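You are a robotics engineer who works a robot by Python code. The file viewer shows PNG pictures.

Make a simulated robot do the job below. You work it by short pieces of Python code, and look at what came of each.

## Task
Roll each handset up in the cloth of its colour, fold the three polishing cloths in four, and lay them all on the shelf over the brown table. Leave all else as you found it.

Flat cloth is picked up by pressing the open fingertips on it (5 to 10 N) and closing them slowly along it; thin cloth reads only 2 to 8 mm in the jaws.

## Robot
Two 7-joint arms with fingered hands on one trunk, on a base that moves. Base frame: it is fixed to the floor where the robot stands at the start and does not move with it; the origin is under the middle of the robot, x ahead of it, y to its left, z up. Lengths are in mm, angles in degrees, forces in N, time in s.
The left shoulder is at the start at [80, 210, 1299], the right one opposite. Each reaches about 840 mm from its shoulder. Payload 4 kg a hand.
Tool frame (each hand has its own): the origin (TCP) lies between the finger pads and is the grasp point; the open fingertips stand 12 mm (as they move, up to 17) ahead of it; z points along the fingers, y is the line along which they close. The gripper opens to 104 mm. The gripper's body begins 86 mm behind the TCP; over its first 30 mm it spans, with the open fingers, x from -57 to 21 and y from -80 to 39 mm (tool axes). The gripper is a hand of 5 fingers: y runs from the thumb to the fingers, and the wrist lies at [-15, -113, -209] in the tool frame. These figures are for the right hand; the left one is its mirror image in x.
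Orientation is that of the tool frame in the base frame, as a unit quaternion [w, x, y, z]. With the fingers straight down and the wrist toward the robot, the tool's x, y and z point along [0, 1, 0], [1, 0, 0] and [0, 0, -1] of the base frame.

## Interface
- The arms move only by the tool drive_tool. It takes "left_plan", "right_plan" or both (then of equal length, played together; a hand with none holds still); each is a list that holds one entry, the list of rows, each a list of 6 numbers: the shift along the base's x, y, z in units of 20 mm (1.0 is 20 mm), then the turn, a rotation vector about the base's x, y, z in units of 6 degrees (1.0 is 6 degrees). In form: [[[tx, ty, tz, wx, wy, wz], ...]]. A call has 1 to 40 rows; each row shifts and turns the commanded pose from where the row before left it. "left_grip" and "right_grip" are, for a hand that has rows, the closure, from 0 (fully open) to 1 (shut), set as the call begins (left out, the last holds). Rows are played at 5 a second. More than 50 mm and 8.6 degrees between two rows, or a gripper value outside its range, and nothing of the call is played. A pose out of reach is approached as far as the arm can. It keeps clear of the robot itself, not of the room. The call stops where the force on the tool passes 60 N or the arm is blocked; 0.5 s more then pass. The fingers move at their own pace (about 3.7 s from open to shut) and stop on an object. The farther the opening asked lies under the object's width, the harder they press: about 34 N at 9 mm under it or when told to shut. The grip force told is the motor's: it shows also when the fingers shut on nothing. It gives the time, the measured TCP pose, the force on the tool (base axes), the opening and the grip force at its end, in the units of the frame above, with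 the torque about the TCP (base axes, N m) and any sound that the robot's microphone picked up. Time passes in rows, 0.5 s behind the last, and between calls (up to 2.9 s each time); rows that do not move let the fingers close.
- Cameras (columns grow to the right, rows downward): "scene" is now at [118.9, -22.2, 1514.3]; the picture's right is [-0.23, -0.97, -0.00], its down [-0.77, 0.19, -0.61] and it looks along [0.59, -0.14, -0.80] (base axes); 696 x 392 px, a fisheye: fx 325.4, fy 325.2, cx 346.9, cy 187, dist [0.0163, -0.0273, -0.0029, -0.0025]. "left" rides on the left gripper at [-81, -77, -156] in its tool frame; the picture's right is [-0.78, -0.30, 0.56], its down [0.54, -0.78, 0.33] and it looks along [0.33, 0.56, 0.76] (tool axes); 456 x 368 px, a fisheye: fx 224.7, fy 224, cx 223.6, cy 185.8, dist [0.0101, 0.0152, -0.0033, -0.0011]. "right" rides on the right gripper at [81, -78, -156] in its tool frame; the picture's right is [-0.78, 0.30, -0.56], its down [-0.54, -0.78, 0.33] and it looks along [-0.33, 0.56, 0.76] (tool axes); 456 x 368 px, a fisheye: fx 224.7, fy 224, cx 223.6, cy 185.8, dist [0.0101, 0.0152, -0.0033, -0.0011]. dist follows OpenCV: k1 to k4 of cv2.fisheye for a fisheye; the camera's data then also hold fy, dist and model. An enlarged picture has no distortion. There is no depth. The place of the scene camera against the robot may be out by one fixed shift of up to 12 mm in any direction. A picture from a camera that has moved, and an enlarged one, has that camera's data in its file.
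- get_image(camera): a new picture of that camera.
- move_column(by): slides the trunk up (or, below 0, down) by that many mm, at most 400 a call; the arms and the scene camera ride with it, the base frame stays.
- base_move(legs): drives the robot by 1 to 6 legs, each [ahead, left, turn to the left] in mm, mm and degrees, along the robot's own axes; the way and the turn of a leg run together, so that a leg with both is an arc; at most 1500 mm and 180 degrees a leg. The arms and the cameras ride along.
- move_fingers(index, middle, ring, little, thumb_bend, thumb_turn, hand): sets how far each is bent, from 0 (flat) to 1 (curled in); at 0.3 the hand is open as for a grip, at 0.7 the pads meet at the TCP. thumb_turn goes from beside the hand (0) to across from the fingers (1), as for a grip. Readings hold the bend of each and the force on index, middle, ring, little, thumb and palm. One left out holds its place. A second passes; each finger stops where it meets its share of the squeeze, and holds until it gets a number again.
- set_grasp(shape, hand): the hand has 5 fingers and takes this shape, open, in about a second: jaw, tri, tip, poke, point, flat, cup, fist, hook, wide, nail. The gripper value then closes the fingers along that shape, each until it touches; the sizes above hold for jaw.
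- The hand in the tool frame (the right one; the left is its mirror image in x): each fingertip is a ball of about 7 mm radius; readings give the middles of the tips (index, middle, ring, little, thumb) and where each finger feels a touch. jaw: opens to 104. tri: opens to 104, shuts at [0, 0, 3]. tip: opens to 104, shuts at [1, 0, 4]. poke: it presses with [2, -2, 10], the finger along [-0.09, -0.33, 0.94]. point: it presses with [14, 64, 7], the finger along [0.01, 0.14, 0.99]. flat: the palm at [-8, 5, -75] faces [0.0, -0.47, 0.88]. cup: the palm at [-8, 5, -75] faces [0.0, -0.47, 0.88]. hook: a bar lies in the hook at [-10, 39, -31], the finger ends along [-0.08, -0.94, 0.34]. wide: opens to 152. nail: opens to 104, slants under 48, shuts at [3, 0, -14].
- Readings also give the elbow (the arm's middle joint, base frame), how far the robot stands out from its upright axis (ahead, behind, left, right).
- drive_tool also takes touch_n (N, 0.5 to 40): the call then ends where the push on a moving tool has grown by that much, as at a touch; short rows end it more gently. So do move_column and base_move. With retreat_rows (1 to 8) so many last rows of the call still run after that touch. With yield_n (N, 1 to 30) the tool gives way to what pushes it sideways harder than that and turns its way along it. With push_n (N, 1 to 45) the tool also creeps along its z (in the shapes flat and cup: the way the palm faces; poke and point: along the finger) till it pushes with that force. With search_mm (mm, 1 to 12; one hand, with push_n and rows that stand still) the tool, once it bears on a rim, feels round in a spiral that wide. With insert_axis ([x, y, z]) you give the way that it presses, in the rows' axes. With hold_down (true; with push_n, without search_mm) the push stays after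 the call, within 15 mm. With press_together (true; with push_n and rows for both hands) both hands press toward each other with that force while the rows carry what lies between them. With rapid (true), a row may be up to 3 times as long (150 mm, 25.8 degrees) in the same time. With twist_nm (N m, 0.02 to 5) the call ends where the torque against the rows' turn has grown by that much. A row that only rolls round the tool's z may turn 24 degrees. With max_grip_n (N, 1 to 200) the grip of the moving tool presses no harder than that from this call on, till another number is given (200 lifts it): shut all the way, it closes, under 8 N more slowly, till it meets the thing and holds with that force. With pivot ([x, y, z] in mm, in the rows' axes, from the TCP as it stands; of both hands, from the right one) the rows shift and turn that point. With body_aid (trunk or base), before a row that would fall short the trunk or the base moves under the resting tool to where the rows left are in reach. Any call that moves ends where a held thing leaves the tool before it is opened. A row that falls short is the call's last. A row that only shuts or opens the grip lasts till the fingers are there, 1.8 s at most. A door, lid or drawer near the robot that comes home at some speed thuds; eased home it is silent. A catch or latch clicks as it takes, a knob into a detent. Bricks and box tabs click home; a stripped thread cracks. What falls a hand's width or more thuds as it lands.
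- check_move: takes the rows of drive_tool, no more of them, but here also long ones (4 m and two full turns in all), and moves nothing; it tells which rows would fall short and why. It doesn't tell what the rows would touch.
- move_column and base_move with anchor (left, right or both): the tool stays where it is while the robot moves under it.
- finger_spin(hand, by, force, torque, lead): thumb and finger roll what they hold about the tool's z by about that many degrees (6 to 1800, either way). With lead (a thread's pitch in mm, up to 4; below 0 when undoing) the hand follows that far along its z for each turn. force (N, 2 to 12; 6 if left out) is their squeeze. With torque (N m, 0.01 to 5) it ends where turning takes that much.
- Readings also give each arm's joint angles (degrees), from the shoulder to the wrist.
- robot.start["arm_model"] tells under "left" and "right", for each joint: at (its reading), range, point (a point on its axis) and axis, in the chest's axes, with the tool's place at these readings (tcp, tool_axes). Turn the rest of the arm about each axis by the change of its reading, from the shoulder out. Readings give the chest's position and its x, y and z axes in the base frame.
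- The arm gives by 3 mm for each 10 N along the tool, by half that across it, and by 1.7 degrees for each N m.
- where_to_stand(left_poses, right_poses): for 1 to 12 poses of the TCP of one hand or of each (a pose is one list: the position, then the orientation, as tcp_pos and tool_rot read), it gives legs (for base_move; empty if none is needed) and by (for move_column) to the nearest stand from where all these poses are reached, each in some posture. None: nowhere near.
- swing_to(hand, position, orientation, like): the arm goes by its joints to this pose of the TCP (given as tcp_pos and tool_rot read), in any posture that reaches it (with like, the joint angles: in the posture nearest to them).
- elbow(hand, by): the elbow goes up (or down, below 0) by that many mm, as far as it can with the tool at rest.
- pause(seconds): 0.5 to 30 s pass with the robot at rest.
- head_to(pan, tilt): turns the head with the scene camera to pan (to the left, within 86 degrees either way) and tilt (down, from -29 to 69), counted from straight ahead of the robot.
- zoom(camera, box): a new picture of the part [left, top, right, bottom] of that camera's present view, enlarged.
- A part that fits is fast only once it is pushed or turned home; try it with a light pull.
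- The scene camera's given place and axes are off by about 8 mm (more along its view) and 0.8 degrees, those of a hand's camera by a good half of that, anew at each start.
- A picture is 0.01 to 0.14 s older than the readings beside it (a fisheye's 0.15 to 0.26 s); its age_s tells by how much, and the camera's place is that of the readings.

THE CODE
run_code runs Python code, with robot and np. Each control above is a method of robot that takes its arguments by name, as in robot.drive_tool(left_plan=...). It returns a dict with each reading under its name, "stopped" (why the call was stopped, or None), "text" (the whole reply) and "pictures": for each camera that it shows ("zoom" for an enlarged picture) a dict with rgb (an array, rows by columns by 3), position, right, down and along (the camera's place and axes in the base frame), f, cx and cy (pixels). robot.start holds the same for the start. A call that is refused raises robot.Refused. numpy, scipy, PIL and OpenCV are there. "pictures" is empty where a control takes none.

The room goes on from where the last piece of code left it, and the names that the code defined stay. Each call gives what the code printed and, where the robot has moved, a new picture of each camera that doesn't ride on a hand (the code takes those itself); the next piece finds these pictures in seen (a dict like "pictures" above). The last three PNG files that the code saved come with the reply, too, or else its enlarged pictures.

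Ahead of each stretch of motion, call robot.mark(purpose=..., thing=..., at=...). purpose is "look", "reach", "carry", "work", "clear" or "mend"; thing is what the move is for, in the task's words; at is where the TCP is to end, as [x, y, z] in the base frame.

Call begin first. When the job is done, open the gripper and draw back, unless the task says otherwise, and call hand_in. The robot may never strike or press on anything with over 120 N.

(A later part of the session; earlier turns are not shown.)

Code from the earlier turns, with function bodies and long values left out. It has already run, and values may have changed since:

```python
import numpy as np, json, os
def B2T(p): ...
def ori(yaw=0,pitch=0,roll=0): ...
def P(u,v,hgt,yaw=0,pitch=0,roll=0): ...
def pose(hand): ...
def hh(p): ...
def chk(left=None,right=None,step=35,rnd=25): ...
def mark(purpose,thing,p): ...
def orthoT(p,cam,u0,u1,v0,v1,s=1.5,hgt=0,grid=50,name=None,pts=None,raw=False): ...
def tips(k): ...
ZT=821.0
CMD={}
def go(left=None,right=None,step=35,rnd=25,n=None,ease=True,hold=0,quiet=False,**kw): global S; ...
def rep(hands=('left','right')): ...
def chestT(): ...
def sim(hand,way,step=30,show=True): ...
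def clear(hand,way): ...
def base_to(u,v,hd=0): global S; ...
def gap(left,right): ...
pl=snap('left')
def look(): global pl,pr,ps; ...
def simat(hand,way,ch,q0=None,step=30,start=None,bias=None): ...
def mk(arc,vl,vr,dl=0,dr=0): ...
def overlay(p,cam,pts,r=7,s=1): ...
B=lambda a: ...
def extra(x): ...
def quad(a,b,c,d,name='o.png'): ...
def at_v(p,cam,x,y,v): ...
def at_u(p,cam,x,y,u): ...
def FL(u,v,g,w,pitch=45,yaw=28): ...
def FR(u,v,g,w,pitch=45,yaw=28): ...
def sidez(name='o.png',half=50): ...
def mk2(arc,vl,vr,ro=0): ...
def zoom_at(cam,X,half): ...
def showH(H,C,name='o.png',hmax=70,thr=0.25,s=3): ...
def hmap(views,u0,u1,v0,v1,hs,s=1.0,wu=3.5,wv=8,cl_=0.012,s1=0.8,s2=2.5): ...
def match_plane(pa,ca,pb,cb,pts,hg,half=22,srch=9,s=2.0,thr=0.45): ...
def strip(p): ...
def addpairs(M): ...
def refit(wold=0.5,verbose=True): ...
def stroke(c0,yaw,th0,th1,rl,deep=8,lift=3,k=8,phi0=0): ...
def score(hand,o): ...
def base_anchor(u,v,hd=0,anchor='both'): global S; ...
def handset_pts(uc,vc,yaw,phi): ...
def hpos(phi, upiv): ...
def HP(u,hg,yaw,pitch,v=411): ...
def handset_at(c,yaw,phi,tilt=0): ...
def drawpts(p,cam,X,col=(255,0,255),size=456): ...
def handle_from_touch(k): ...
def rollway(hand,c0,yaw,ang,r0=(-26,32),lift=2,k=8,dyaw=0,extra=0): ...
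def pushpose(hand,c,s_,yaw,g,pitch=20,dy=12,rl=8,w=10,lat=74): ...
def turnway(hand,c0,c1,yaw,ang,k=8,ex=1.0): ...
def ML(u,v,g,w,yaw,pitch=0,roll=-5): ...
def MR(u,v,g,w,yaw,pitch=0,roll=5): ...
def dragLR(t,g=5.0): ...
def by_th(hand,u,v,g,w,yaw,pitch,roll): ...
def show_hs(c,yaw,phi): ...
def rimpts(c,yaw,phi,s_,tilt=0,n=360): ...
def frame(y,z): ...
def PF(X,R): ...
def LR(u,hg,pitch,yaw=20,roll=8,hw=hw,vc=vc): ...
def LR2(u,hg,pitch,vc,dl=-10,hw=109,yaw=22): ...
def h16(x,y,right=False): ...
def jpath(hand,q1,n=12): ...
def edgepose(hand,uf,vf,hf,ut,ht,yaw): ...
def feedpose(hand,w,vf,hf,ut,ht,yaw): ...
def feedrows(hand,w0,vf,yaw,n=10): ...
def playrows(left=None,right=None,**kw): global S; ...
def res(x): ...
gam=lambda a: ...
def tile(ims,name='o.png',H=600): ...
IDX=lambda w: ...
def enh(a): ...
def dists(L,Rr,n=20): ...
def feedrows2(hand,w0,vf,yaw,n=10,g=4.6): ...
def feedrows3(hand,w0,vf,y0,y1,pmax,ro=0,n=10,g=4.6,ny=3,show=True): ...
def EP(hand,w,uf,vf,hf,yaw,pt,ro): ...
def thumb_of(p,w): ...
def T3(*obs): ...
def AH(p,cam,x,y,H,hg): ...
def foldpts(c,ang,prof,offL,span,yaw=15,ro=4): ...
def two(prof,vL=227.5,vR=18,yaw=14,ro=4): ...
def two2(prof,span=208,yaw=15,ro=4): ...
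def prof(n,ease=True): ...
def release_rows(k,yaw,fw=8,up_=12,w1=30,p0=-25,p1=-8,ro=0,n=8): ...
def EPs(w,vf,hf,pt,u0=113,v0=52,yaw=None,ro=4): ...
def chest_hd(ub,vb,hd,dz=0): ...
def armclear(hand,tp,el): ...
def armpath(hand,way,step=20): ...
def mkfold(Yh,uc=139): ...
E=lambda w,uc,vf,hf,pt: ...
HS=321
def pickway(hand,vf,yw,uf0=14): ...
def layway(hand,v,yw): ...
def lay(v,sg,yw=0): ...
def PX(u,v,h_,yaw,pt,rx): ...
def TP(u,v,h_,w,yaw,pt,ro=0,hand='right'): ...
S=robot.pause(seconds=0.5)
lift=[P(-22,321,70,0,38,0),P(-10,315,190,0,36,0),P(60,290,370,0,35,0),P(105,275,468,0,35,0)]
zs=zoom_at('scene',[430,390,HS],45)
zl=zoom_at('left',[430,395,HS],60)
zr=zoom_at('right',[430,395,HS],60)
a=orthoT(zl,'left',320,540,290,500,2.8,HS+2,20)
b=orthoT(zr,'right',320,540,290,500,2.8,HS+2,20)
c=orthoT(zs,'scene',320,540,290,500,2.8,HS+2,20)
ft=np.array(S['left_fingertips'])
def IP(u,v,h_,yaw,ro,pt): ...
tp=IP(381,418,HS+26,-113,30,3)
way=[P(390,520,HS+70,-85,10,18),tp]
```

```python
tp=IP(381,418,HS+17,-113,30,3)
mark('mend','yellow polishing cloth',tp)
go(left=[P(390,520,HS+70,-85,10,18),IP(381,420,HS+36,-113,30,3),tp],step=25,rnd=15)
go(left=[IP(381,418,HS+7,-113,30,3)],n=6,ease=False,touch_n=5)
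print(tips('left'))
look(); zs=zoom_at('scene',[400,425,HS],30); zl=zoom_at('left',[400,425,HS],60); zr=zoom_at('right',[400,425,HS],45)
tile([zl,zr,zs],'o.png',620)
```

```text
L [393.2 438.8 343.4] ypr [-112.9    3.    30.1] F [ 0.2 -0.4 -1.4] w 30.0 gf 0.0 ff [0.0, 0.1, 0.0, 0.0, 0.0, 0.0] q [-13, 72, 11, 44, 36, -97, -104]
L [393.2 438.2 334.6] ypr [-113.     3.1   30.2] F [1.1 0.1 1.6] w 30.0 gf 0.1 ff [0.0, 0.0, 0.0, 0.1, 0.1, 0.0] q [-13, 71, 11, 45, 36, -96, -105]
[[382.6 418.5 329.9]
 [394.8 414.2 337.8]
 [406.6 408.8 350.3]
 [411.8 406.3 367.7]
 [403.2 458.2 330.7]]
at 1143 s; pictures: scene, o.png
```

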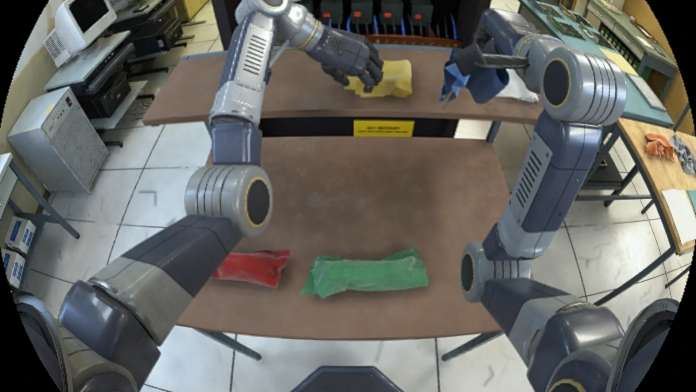

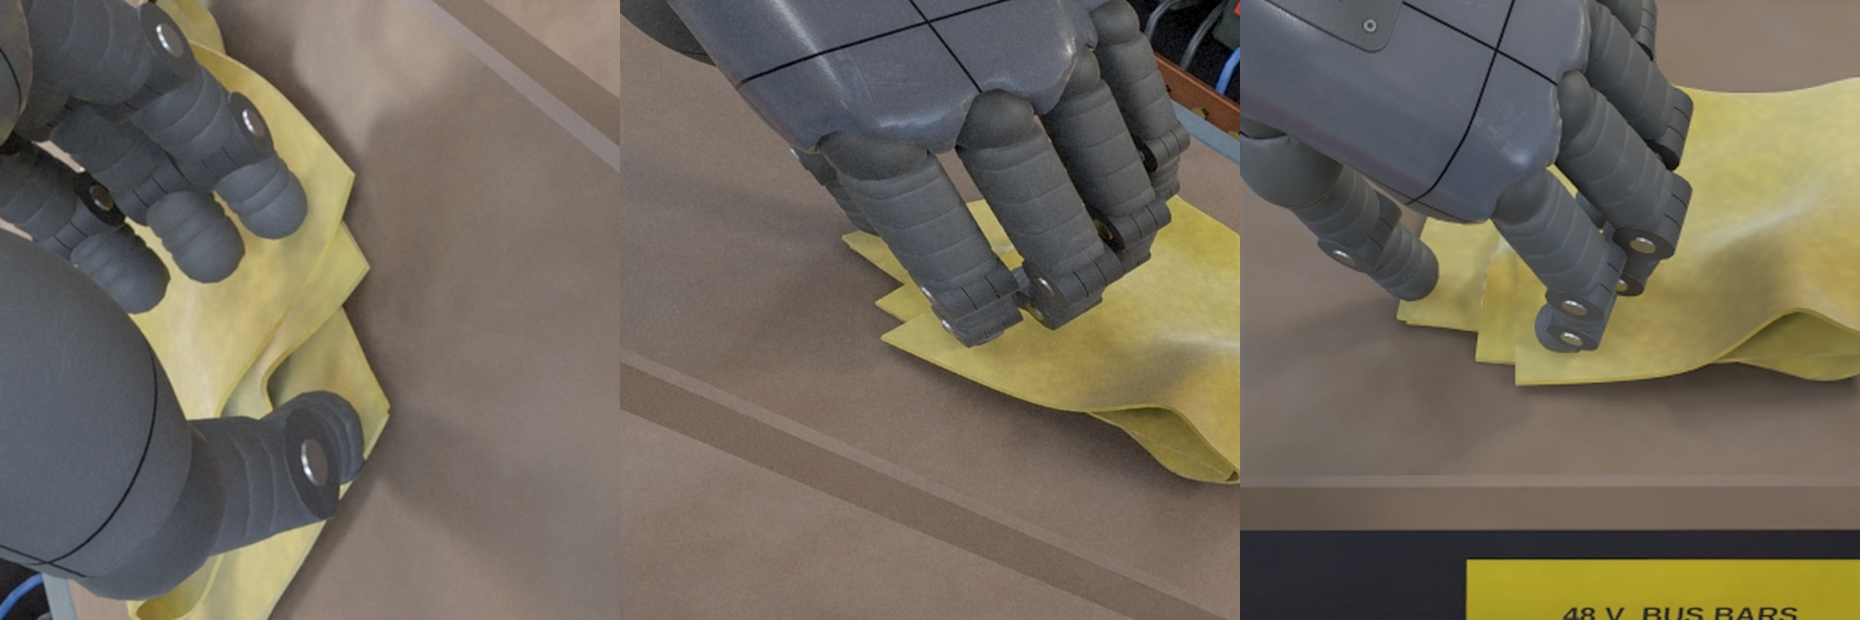

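```python
print(S['left_bend'])
S=robot.move_fingers(index=0.67,middle=0.66,ring=0.64,little=0.63,hand='left'); rep(['left']); print(tips('left'),S['left_bend'])
look(); zs=zoom_at('scene',[410,410,HS],38); zl=zoom_at('left',[400,425,HS],60); zr=zoom_at('right',[410,410,HS],55)
tile([zl,zr,zs],'o.png',620)
```

```text
[0.59, 0.59, 0.58, 0.59, 0.59, 1.0]
L [393.2 437.6 335.5] ypr [-112.9    3.2   30.2] F [-0.7 -1.4  3.8] w 21.7 gf 0.1 ff [0.0, 0.0, 0.0, 0.1, 0.0, 0.0] q [-13, 71, 11, 44, 36, -96, -105]
[[385.4 426.4 329.2]
 [399.1 421.8 338.3]
 [410.1 413.6 349.8]
 [414.2 410.2 367.7]
 [403.2 457.6 331.5]] [0.65, 0.66, 0.64, 0.63, 0.59, 1.0]
at 1144 s; pictures: scene, o.png
```

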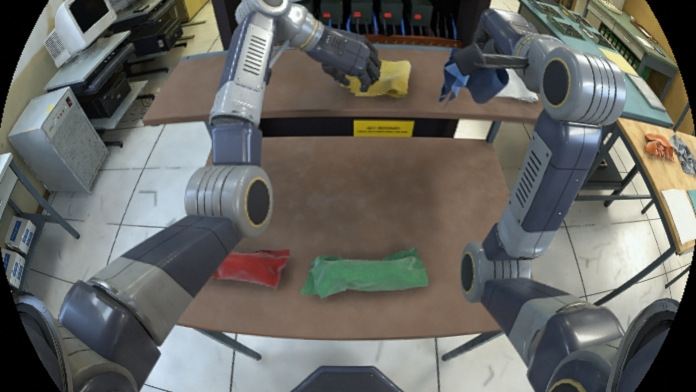

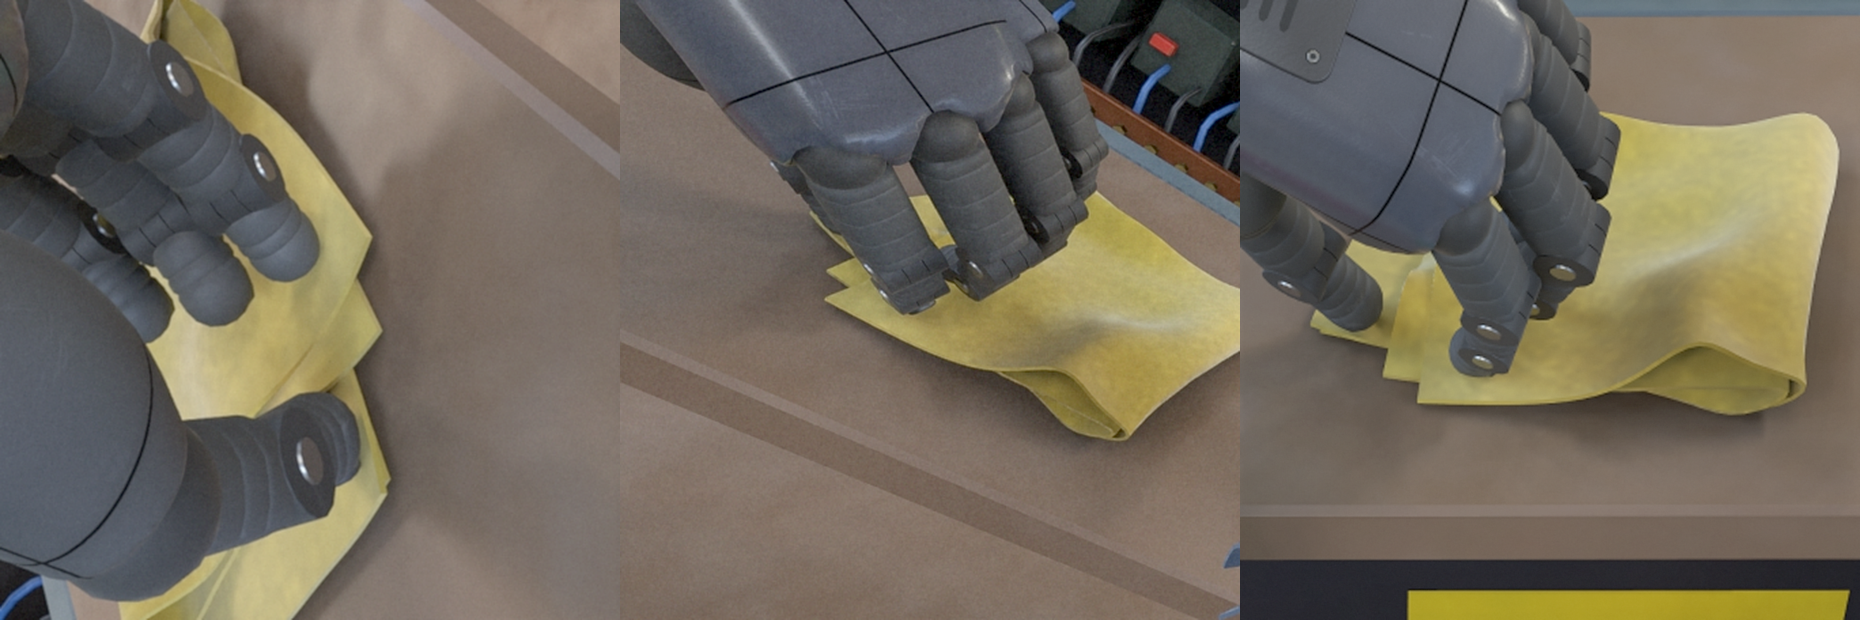

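```python
S=robot.move_fingers(thumb_bend=0.53,hand='left')
ft=np.array(S['left_fingertips']); t=tips('left'); print(t[[0,4]])
tp=IP(t[0,0],t[0,1],328.2,-113,30,8); print(np.array([hh(tp[0]+tp[1].apply(x)) for x in ft]).round(1))
go(left=[tp],n=3,hold=2)
print(tips('left'))
look(); zs=zoom_at('scene',[410,440,HS],22); zl=zoom_at('left',[400,445,HS],50)
tile([zl,zs],'o.png',700)
```

```text
[[386.3 428.9 330.3]
 [407.4 463.1 332.1]]
[[386.3 428.9 328.2]
 [399.5 422.4 336.2]
 [410.8 415.1 347.9]
 [415.6 413.  365.8]
 [407.5 463.1 326.7]]
L [393.6 439.7 335.3] ypr [-112.9    7.7   30.3] F [-1.3 -0.8  4.1] w 25.8 gf 1.4 ff [0.0, 0.0, 0.0, 0.1, 2.0, 0.1] q [-12, 71, 13, 43, 39, -96, -105]
[[385.7 430.2 330.3]
 [399.6 424.2 339.1]
 [410.9 416.9 350.8]
 [415.5 414.7 368.8]
 [408.4 465.2 328.3]]
at 1147 s; pictures: scene, o.png
```

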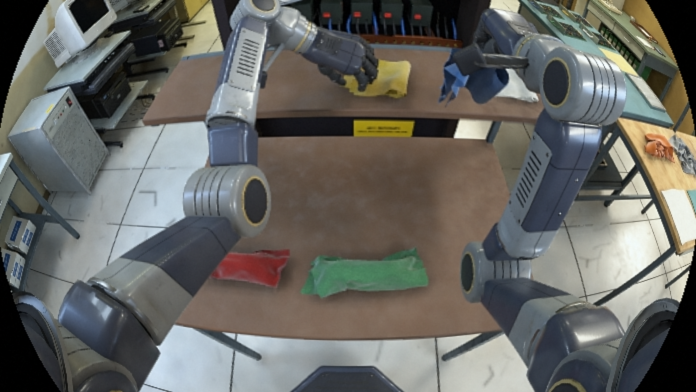

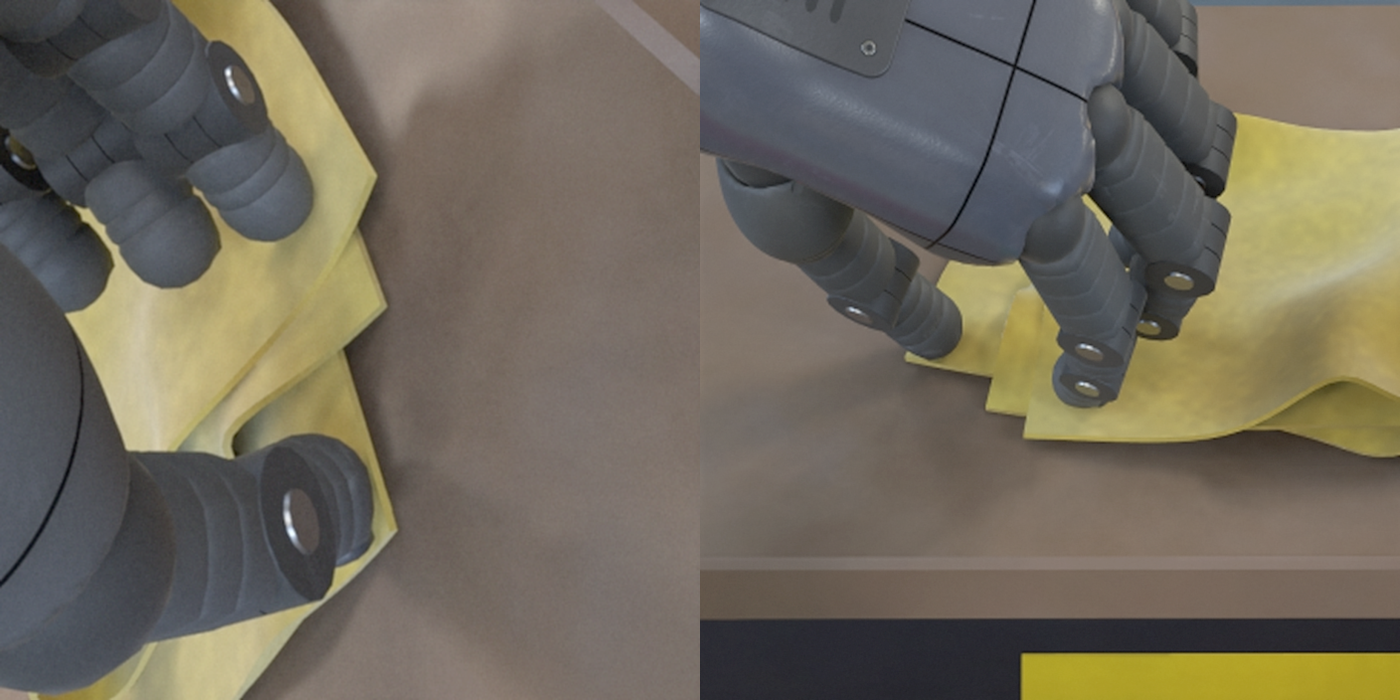

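```python
S=robot.move_fingers(index=0.79,middle=0.74,ring=0.70,little=0.68,hand='left'); rep(['left']); print(tips('left'),S['left_bend'])
look(); zs=zoom_at('scene',[410,410,HS],38); zl=zoom_at('left',[400,445,HS],50); zr=zoom_at('right',[410,410,HS],55)
tile([zl,zr,zs],'o.png',620)
```

```text
L [393.6 440.9 336.4] ypr [-112.8    7.9   30.4] F [1.3 1.  5. ] w 12.9 gf 1.7 ff [0.0, 0.0, 0.1, 0.0, 3.4, 0.1] q [-12, 70, 14, 43, 39, -96, -105]
[[389.5 449.9 336.3]
 [401.5 439.  345. ]
 [413.9 426.1 351.9]
 [418.4 422.2 369.6]
 [409.2 467.9 329. ]] [0.76, 0.74, 0.7, 0.68, 0.57, 1.0]
at 1148 s; pictures: scene, o.png
```

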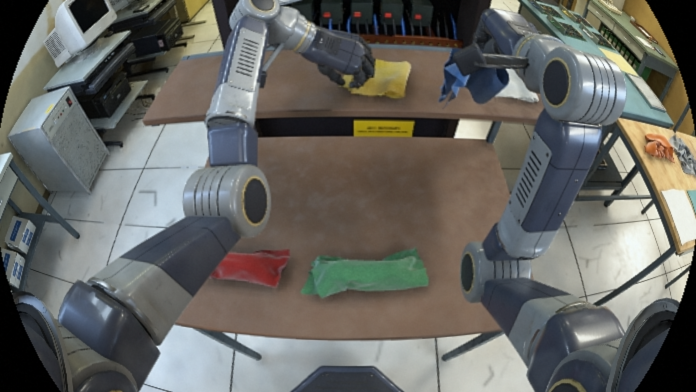

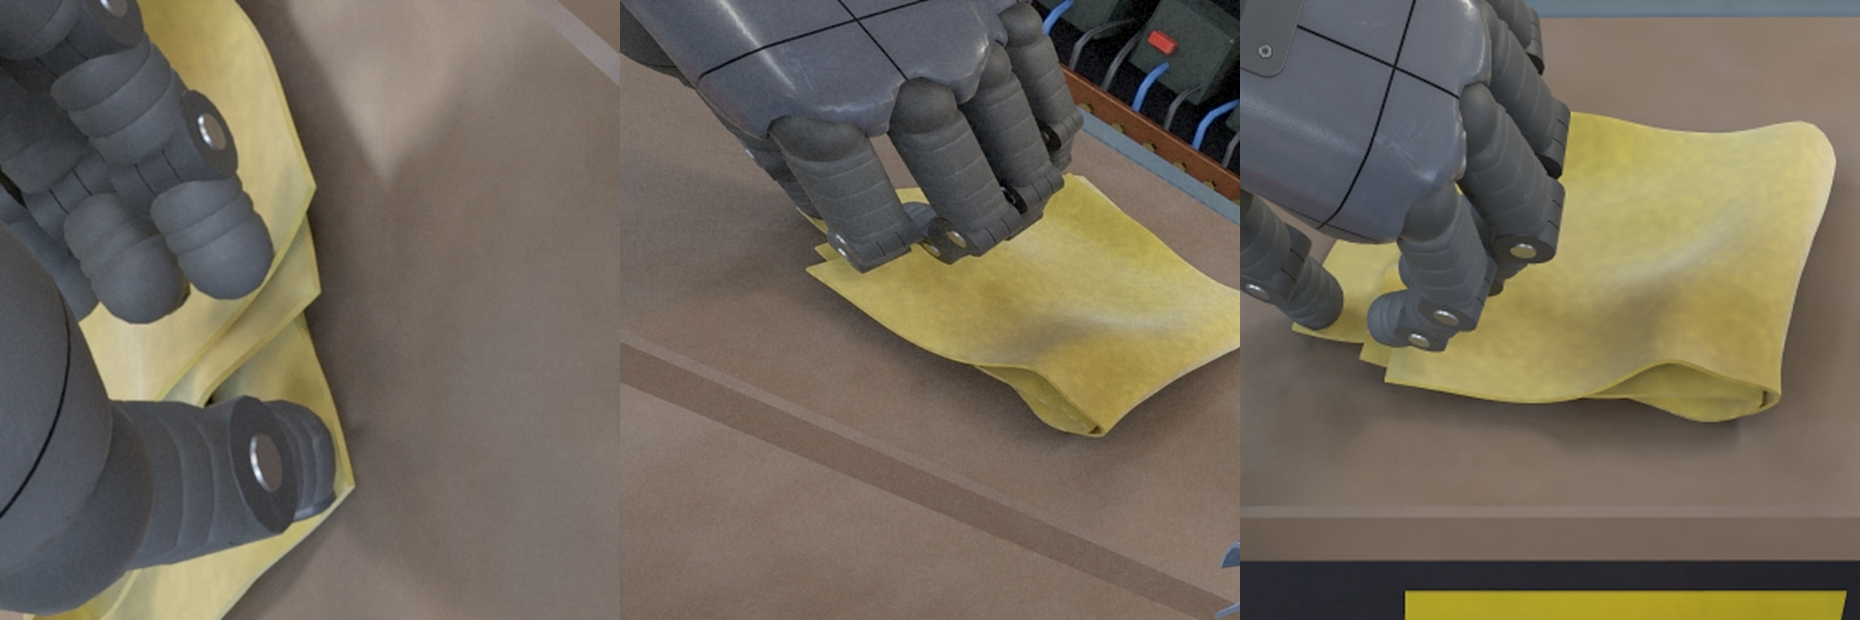

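```python
for o in [((353,488),(1294,329)),((319,292),(1360,359)),((315,187),(1385,381))]:
    print(T3((zl,'left',*o[0],620),(zs,'scene',o[1][0]-1240,o[1][1],620)))
print(T3((zl,'left',319,292,620),(zr,'right',815-620,248,620)),T3((zl,'left',315,187,620),(zr,'right',806-620,269,620)))
c=orthoT(zs,'scene',340,540,310,500,3.2,HS+2,10); zs2=zoom_at('scene',[400,440,HS],16)
tile([c,zs2],'o2.png',640)
```

```text
(array([408.9, 476.6, 322.2]), array([0.6, 0.6]))
(array([389.9, 458.5, 326.7]), array([0.7, 0.7]))
(array([376.8, 451.8, 329.4]), array([0.6, 0.6]))
(array([389.9, 458.3, 326.5]), array([0.9, 0.9])) (array([376.6, 451.6, 329.1]), array([0.9, 0.9]))
at 1148 s; pictures: o2.png
```

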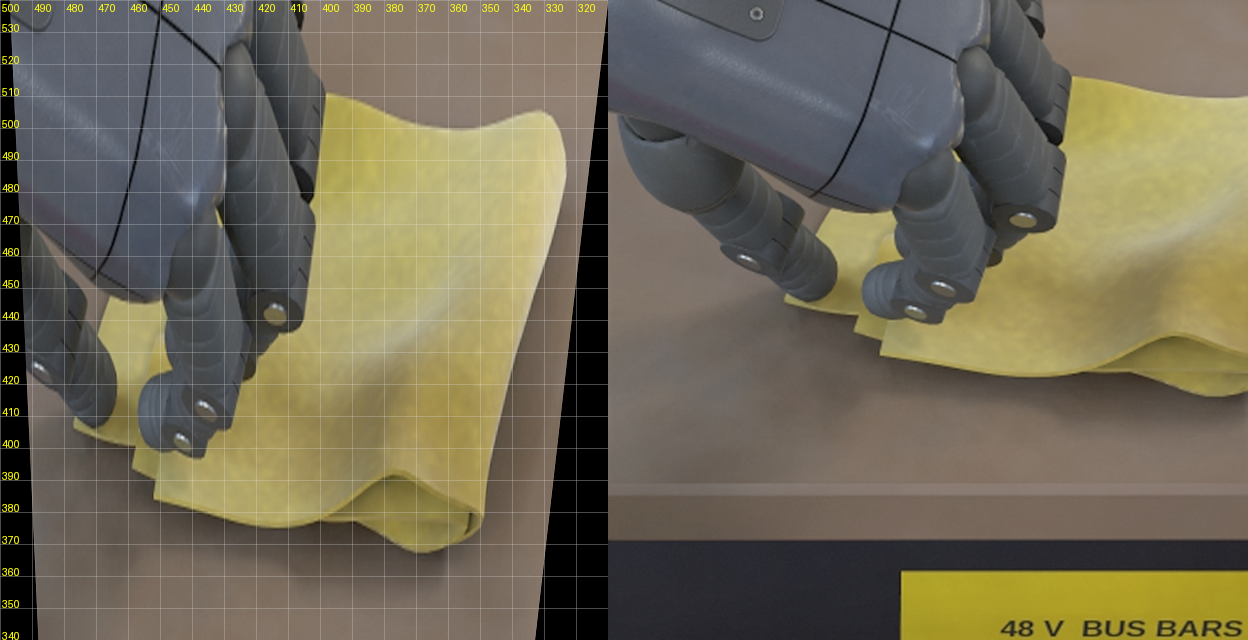

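```python
ft=np.array(S['left_fingertips']); t=tips('left'); print(ft[4],t[4])
def TPL(pt,h_=327.9,yaw=-113,ro=30):
    R=ori(yaw,pt,ro); return (np.array([t[4,0],t[4,1],ZT+h_])-R.apply(ft[4]),R)
go(left=[TPL(17)],n=3,quiet=True)
S=robot.move_fingers(index=0.50,hand='left'); f2=np.array(S['left_fingertips']); print(f2[0],f2[4])
for pt_ in (4,3,2): tp=TPL(pt_); print(pt_,hh(tp[0]+tp[1].apply(f2[0])).round(1))
ft=f2
best=min(np.arange(-2,8,0.25),key=lambda p_:abs(hh(TPL(p_)[0]+TPL(p_)[1].apply(f2[0]))[2]-328.0)); print(best)
go(left=[TPL(best)],n=5,hold=2); print(tips('left'))
look(); zs=zoom_at('scene',[410,410,HS],38); zl=zoom_at('left',[400,435,HS],60)
tile([zl,zs],'o.png',700)
```

```text
[  1.8 -31.6   4.6] [409.2 467.9 329. ]
[-9.8 11.8  1. ] [  0.8 -28.3   4.5]
4 [381.3 432.5 328.3]
3 [381.3 432.5 327.5]
2 [381.3 432.5 326.7]
3.5
L [395.4 444.7 333.8] ypr [-113.1    3.5   30.1] F [-0.1  0.7  2.3] w 50.5 gf 0.0 ff [0.0, 0.1, 0.1, 0.0, 0.1, 0.0] q [-12, 71, 11, 44, 37, -97, -106]
[[379.7 414.4 330.8]
 [403.1 442.2 342.5]
 [415.3 428.7 348.7]
 [419.2 423.5 366.1]
 [409.4 473.6 328.6]]
at 1153 s; pictures: scene, o.png
```

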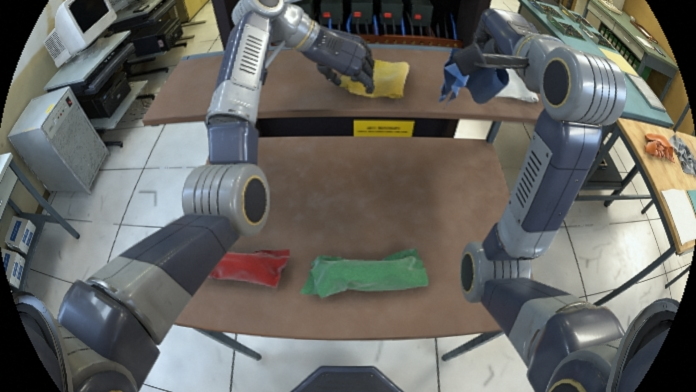

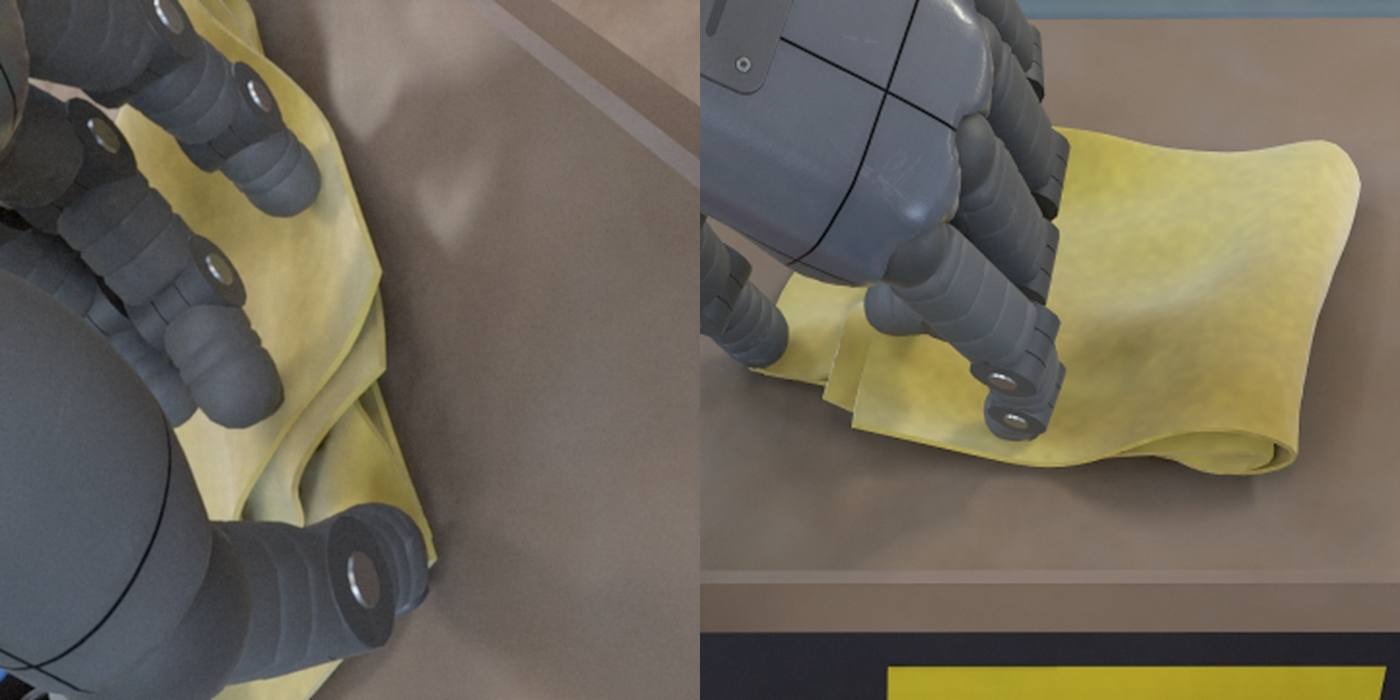

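```python
p0,R0_=CMD['left']; go(left=[(p0+[0,0,-1.0],R0_)],n=1,hold=1)
S=robot.move_fingers(index=0.61,hand='left'); print(tips('left')[[0,4]],S['left_bend'],S['left_finger forces'])
look(); z1=zoom_at('left',[400,435,HS],60)
S=robot.move_fingers(index=0.70,hand='left'); rep(['left']); print(tips('left')[[0,4]],S['left_bend'])
look(); zs=zoom_at('scene',[410,410,HS],38); zl=zoom_at('left',[400,435,HS],60)
tile([z1,zl,zs],'o.png',620)
```

```text
L [395.  444.6 333.6] ypr [-113.     3.5   30.1] F [0.4 0.9 2.5] w 49.0 gf 0.0 ff [0.0, 0.0, 0.0, 0.0, 0.0, 0.0] q [-12, 71, 11, 44, 37, -97, -105]
[[382.9 423.1 329.4]
 [407.5 469.9 330.7]] [0.58, 0.74, 0.7, 0.68, 0.55, 1.0] [0.2, 0.0, 0.0, 0.1, 0.1, 0.0]
L [394.1 443.1 335.7] ypr [-113.1    3.8   30.4] F [-0.3 -1.5  5.8] w 31.5 gf 0.0 ff [0.0, 0.1, 0.1, 0.1, 0.0, 0.0] q [-12, 71, 11, 44, 37, -97, -105]
[[384.7 429.2 329.1]
 [407.3 469.7 331.8]] [0.62, 0.74, 0.7, 0.68, 0.55, 1.0]
at 1156 s; pictures: scene, o.png
```

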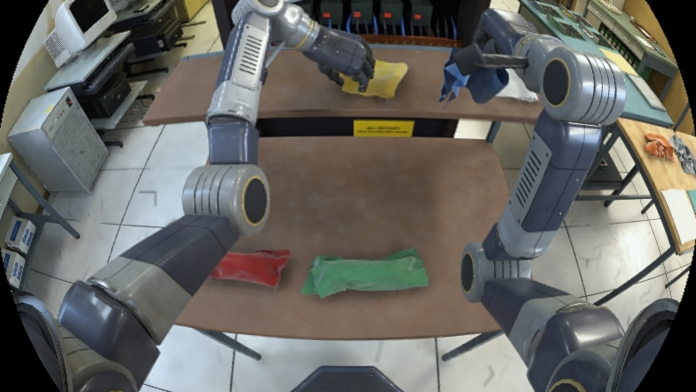

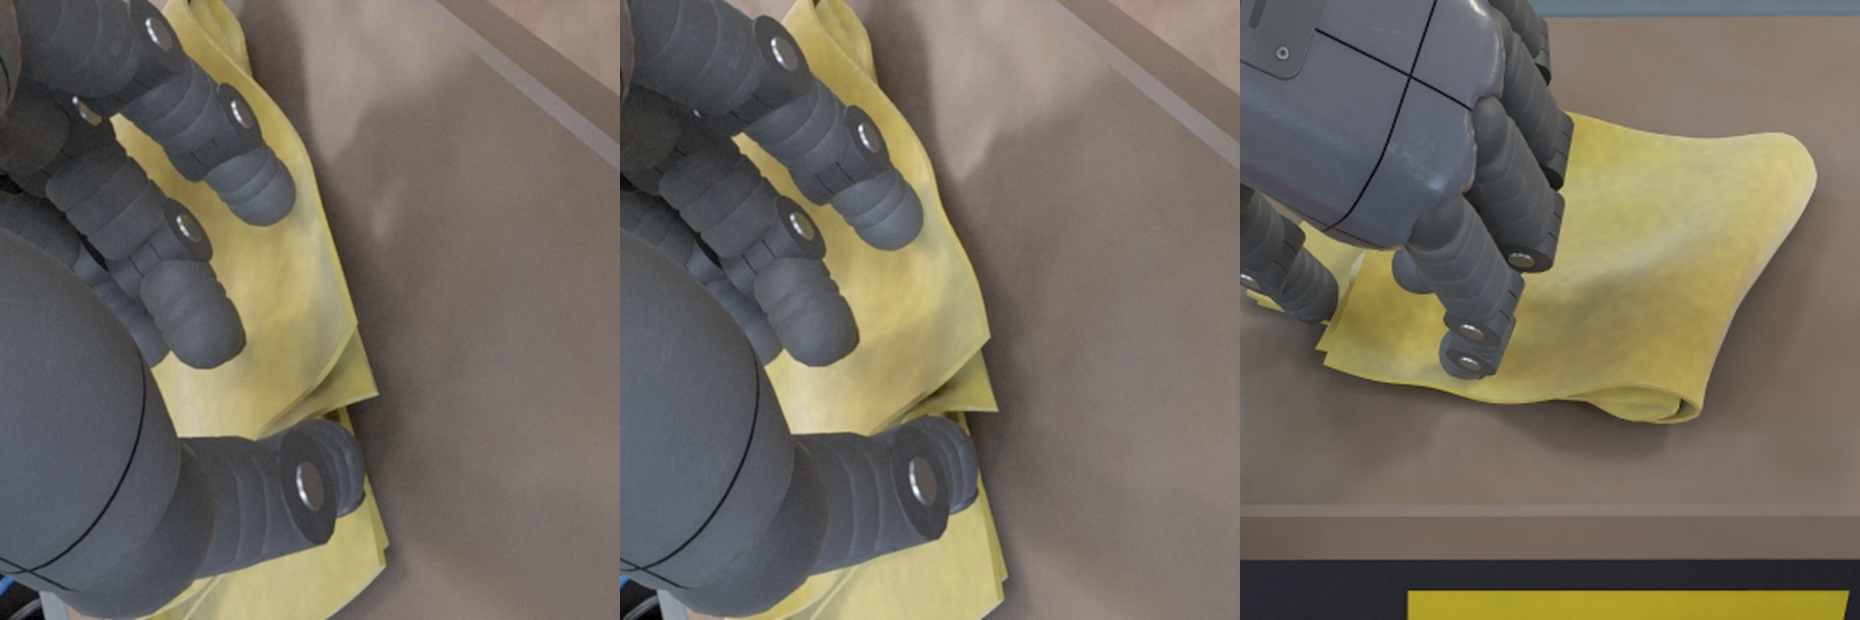

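```python
p0,R0_=pose('left'); CMD['left']=pose('left')
go(left=[(p0+[0,0,14],R0_),(p0+[-4,22,34],R0_)],n=5,left_grip=1-22/104)
look(); zs=zoom_at('scene',[430,415,HS],42); zl=zoom_at('left',[410,435,HS],70); zr=zoom_at('right',[430,415,HS],58)
tile([zl,zr,zs],'o.png',620)
a=orthoT(zl,'left',330,550,310,520,2.8,HS+2,20); b=orthoT(zr,'right',330,550,310,520,2.8,HS+2,20); c=orthoT(zs,'scene',330,550,310,520,2.8,HS+2,20)
tile([a,b,c],'o2.png',616)
```

```text
L [391.7 466.5 366.8] ypr [-113.     3.5   30.1] F [ 0.  -0.8 -1.5] w 22.0 gf 0.1 ff [0.0, 0.0, 0.1, 0.0, 0.1, 0.1] q [-10, 74, 11, 46, 37, -101, -104]
at 1157 s; pictures: scene, o.png, o2.png
```

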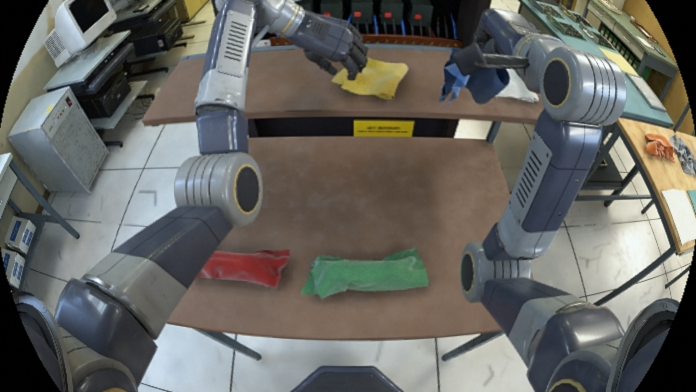

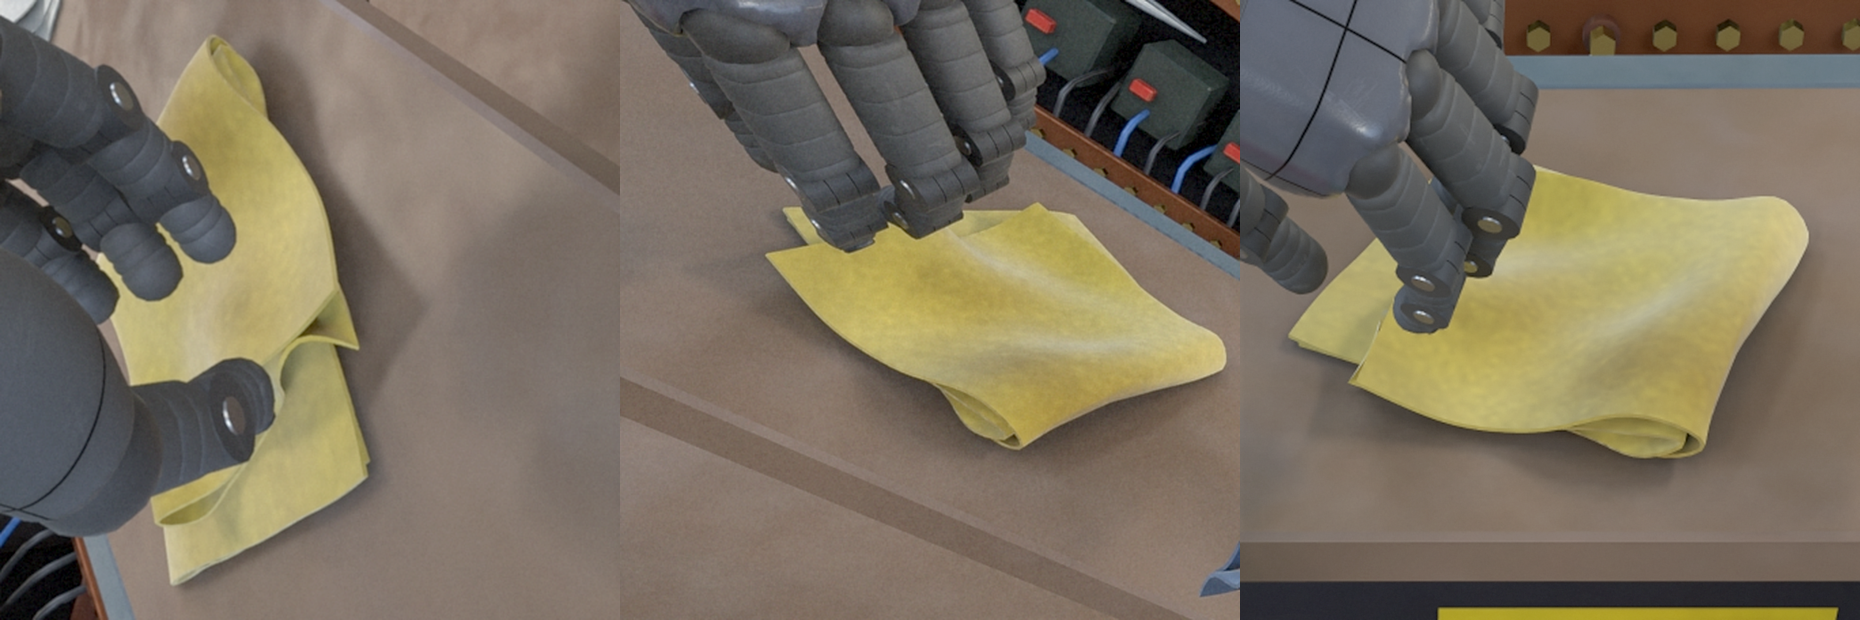

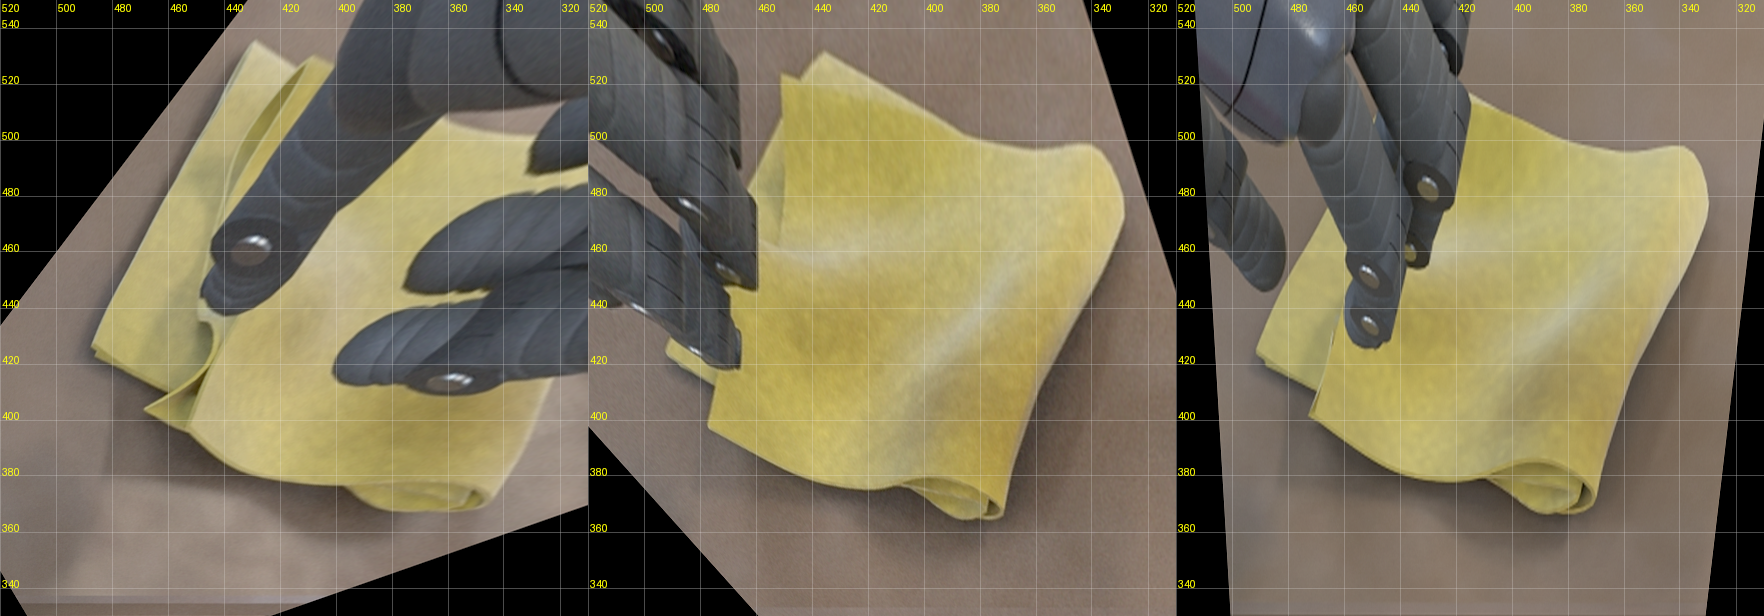

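```python
print('low',T3((zl,'left',366,477,620),(zs,'scene',1289-1240,336,620),(zr,'right',784-620,209,620)))
print('3rd',T3((zl,'left',358,349,620),(zs,'scene',1349-1240,381,620)))
print('top',T3((zl,'left',336,289,620),(zs,'scene',1355-1240,382,620),(zr,'right',766-620,254,620)))
print('low spine',T3((zl,'left',174,585,620),(zr,'right',1073-620,213,620)))
print('top spine',T3((zl,'left',160,523,620),(zr,'right',1038-620,203,620)))
z2=zoom_at('left',[420,460,HS+5],32); tile([z2],'o.png',800)
```

```text
low (array([422.6, 490.7, 325.1]), array([1.6, 0.8, 0.9]))
3rd (array([400.9, 472.2, 325.2]), array([1., 1.]))
top (array([385.1, 469.6, 335.6]), array([1.6, 0.5, 1.2]))
low spine (array([527.9, 435.4, 325.8]), array([0.2, 0.2]))
top spine (array([491.2, 440.5, 342. ]), array([0.5, 0.5]))
at 1157 s; pictures: o.png
```

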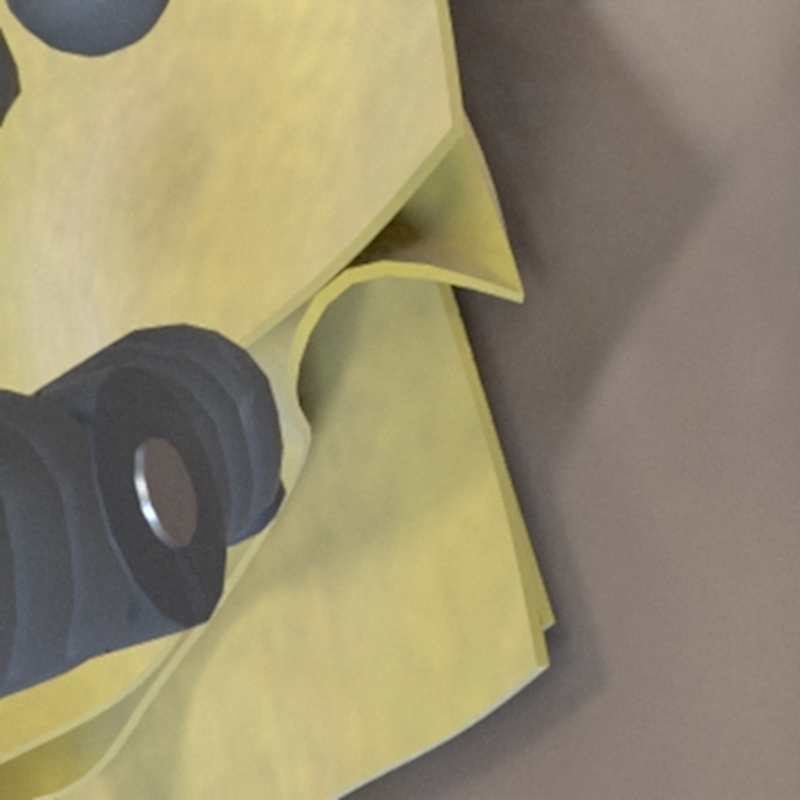

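```python
def on_plane(pic,cam,x,y,H,A,Bp):
    a=AH(pic,cam,x,y,H,HS); b=AH(pic,cam,x,y,H,HS+30); A=np.array(A,float); d=np.array(Bp,float)-A; n=np.array([-d[1],d[0]])
    t_=((A-a[:2])@n)/((b[:2]-a[:2])@n); return (a+t_*(b-a)-[0,0,HS]).round(1)
for xy in ((520,297),(450,275),(385,265),(320,300),(297,370),(308,440),(200,630),(100,770)):
    print('3rd',xy,on_plane(z2,'left',*xy,800,(401,472),(491,440)),on_plane(z2,'left',*xy,800,(401,467),(491,440)))
for xy in ((458,128),(350,250),(250,340)):
    print('top',xy,on_plane(z2,'left',*xy,800,(385,470),(491,440)))
print(hh(B2T(pl['position'])))
ch=chestT()
for yw,pt_,ro in ((-75,35,0),(-90,35,15),(-100,35,25),(-110,35,30),(-100,25,25)):
    tp=TP(425,475,HS+11,30,yw,pt_,ro); o=simat('left',[tp],ch); print(yw,pt_,ro,o[-1].round(),o[:,7].max().round()); clear('left',[tp])
```

```text
3rd (520, 297) [401.2 471.9   5.3] [406.9 465.2  -1.2]
3rd (450, 275) [397.5 473.2  14.4] [403.3 466.3   8.2]
3rd (385, 265) [395.8 473.9  21.6] [401.6 466.8  15.7]
3rd (320, 300) [400.4 472.2  25.2] [406.2 465.5  19.6]
3rd (297, 370) [410.8 468.5  21.8] [416.3 462.4  16.8]
3rd (308, 440) [422.6 464.3  14.5] [427.7 459.   10. ]
3rd (200, 630) [458.4 451.6   7.9] [461.4 448.9   5.6]
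3rd (100, 770) [490.1 440.3   4.6] [490.2 440.2   4.6]
top (458, 128) [385.6 469.8  16.3]
top (350, 250) [401.  465.5  18.6]
top (250, 340) [413.1 462.1  22.4]
[288.3 601.1 455.7]
-75 35 0 [ -7.  73.  28.  30.  44. -85. -78.   0.  99. 626. 387.] 0.0
left clear (shelf, table): {'wrist': (78, 399), 'cam': (88, 406), 'neck': (72, 393), 'back': (63, 384), 'fing': (53, 374)}
-90 35 15 [ -8.  71.  27.  32.  47. -88. -91.   0.  96. 625. 380.] 0.0
left clear (shelf, table): {'wrist': (75, 396), 'cam': (69, 385), 'neck': (71, 392), 'back': (63, 384), 'fing': (54, 375)}
-100 35 25 [  -7.   70.   27.   33.   49.  -90. -101.    0.   94.  626.  374.] 0.0
left clear (shelf, table): {'wrist': (66, 387), 'cam': (51, 366), 'neck': (65, 386), 'back': (61, 382), 'fing': (54, 375)}
-110 35 30 [  -4.   75.   27.   21.   52.  -92. -111.    0.  105.  642.  398.] 0.0
left clear (shelf, table): {'wrist': (60, 381), 'cam': (37, 356), 'neck': (61, 382), 'back': (59, 380), 'fing': (54, 375)}
-100 25 25 [ -9.  71.  22.  36.  44. -90. -99.   0.  95. 621. 380.] 0.0
left clear (shelf, table): {'wrist': (97, 418), 'cam': (69, 384), 'neck': (85, 406), 'back': (64, 385), 'fing': (49, 370)}
at 1157 s; pictures: none, as the robot has not moved
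```

```python
for yw,pt_,ro in ((-80,30,15),(-90,28,20),(-90,28,30),(-100,28,30),(-100,22,30)):
    w_=[TP(412,495,HS+13,24,yw,pt_,ro),TP(409,462,HS+12.5,24,yw,pt_,ro),TP(443,482,HS+16,0,yw-8,pt_,ro)]
    o=simat('left',w_,ch); print(yw,pt_,ro,o[-1].round(),o[:,7].max().round(),o[:,3].min().round()); clear('left',w_)
    tp=TP(409,462,HS+12.5,24,yw,pt_,ro); print((np.array([hh(tp[0]+tp[1].apply(x)) for x in ([-6.5,19.3,3],[10.4,19.3,3.7])])-[0,0,HS]).round(1).tolist())
```

```text
-80 30 15 [ -5.  75.  25.  26.  43. -85. -92.   0. 105. 637. 400.] 0.0 26.0
left clear (shelf, table): {'wrist': (89, 410), 'cam': (73, 392), 'neck': (79, 400), 'back': (63, 384), 'fing': (49, 370)}
[[409.0, 426.5, 30.2], [424.9, 431.2, 33.4]]
-90 28 20 [  -2.   82.   23.   13.   44.  -86. -103.    0.  114.  652.  430.] 0.0 13.0
left clear (shelf, table): {'wrist': (92, 413), 'cam': (66, 387), 'neck': (81, 402), 'back': (63, 384), 'fing': (49, 370)}
[[403.1, 426.2, 28.5], [419.2, 428.6, 33.0]]
-90 28 30 [  -7.   69.   24.   37.   46.  -86. -102.    0.   92.  629.  370.] 0.0 37.0
left clear (shelf, table): {'wrist': (80, 401), 'cam': (49, 365), 'neck': (73, 394), 'back': (60, 381), 'fing': (48, 369)}
[[403.6, 425.7, 27.6], [418.6, 429.4, 34.5]]
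-100 28 30 [  -1.   81.   23.   13.   48.  -88. -115.    0.  113.  656.  425.] 0.0 13.0
left clear (shelf, table): {'wrist': (80, 401), 'cam': (45, 365), 'neck': (73, 394), 'back': (60, 381), 'fing': (48, 369)}
[[397.4, 427.2, 27.6], [412.8, 428.3, 34.5]]
-100 22 30 [  -3.   80.   21.   18.   45.  -88. -113.    0.  112.  648.  422.] 0.0 18.0
left clear (shelf, table): {'wrist': (98, 419), 'cam': (56, 376), 'neck': (85, 406), 'back': (62, 383), 'fing': (46, 367)}
[[397.2, 425.9, 23.7], [412.4, 426.2, 31.0]]
at 1157 s; pictures: none, as the robot has not moved
```

```python
YW,PT,RO=-95,24,32
w_=[TP(412,494,HS+28,24,-100,18,31),TP(412,484,HS+13,24,YW,PT,RO)]
sim('left',w_+[TP(409,462,HS+12.5,24,YW,PT,RO),TP(443,482,HS+16,0,YW-3,PT,RO)])
mark('mend','yellow polishing cloth',w_[-1])
go(left=w_,step=12,rnd=8,left_grip=1-26/104)
print(tips('left')-[0,0,HS])
look(); zl=zoom_at('left',[410,462,HS+12],45); zs=zoom_at('scene',[410,460,HS+10],20)
tile([zl,zs],'o.png',700)
```

```text
end [  -8.   68.   23.   41.   44.  -85. -102.    0.] min [ -14.   60.   11.   41.   37. -101. -104.    0.] max [ -8.  74.  23.  58.  44. -85. -94.   0.] elbow [ 88.7 624.1 364.1]
L [410.3 468.1 340.8] ypr [-94.9  23.8  31.7] F [ 0.5 -1.  -1.2] w 25.8 gf 0.1 ff [0.1, 0.1, 0.0, 0.0, 0.1, 0.0] q [-13, 60, 24, 58, 42, -88, -95]
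[[406.1 448.4  21.8]
 [420.5 449.6  29.7]
 [432.9 453.5  42.1]
 [439.5 458.6  58.4]
 [413.6 485.5   9.5]]
at 1160 s; pictures: scene, o.png
```

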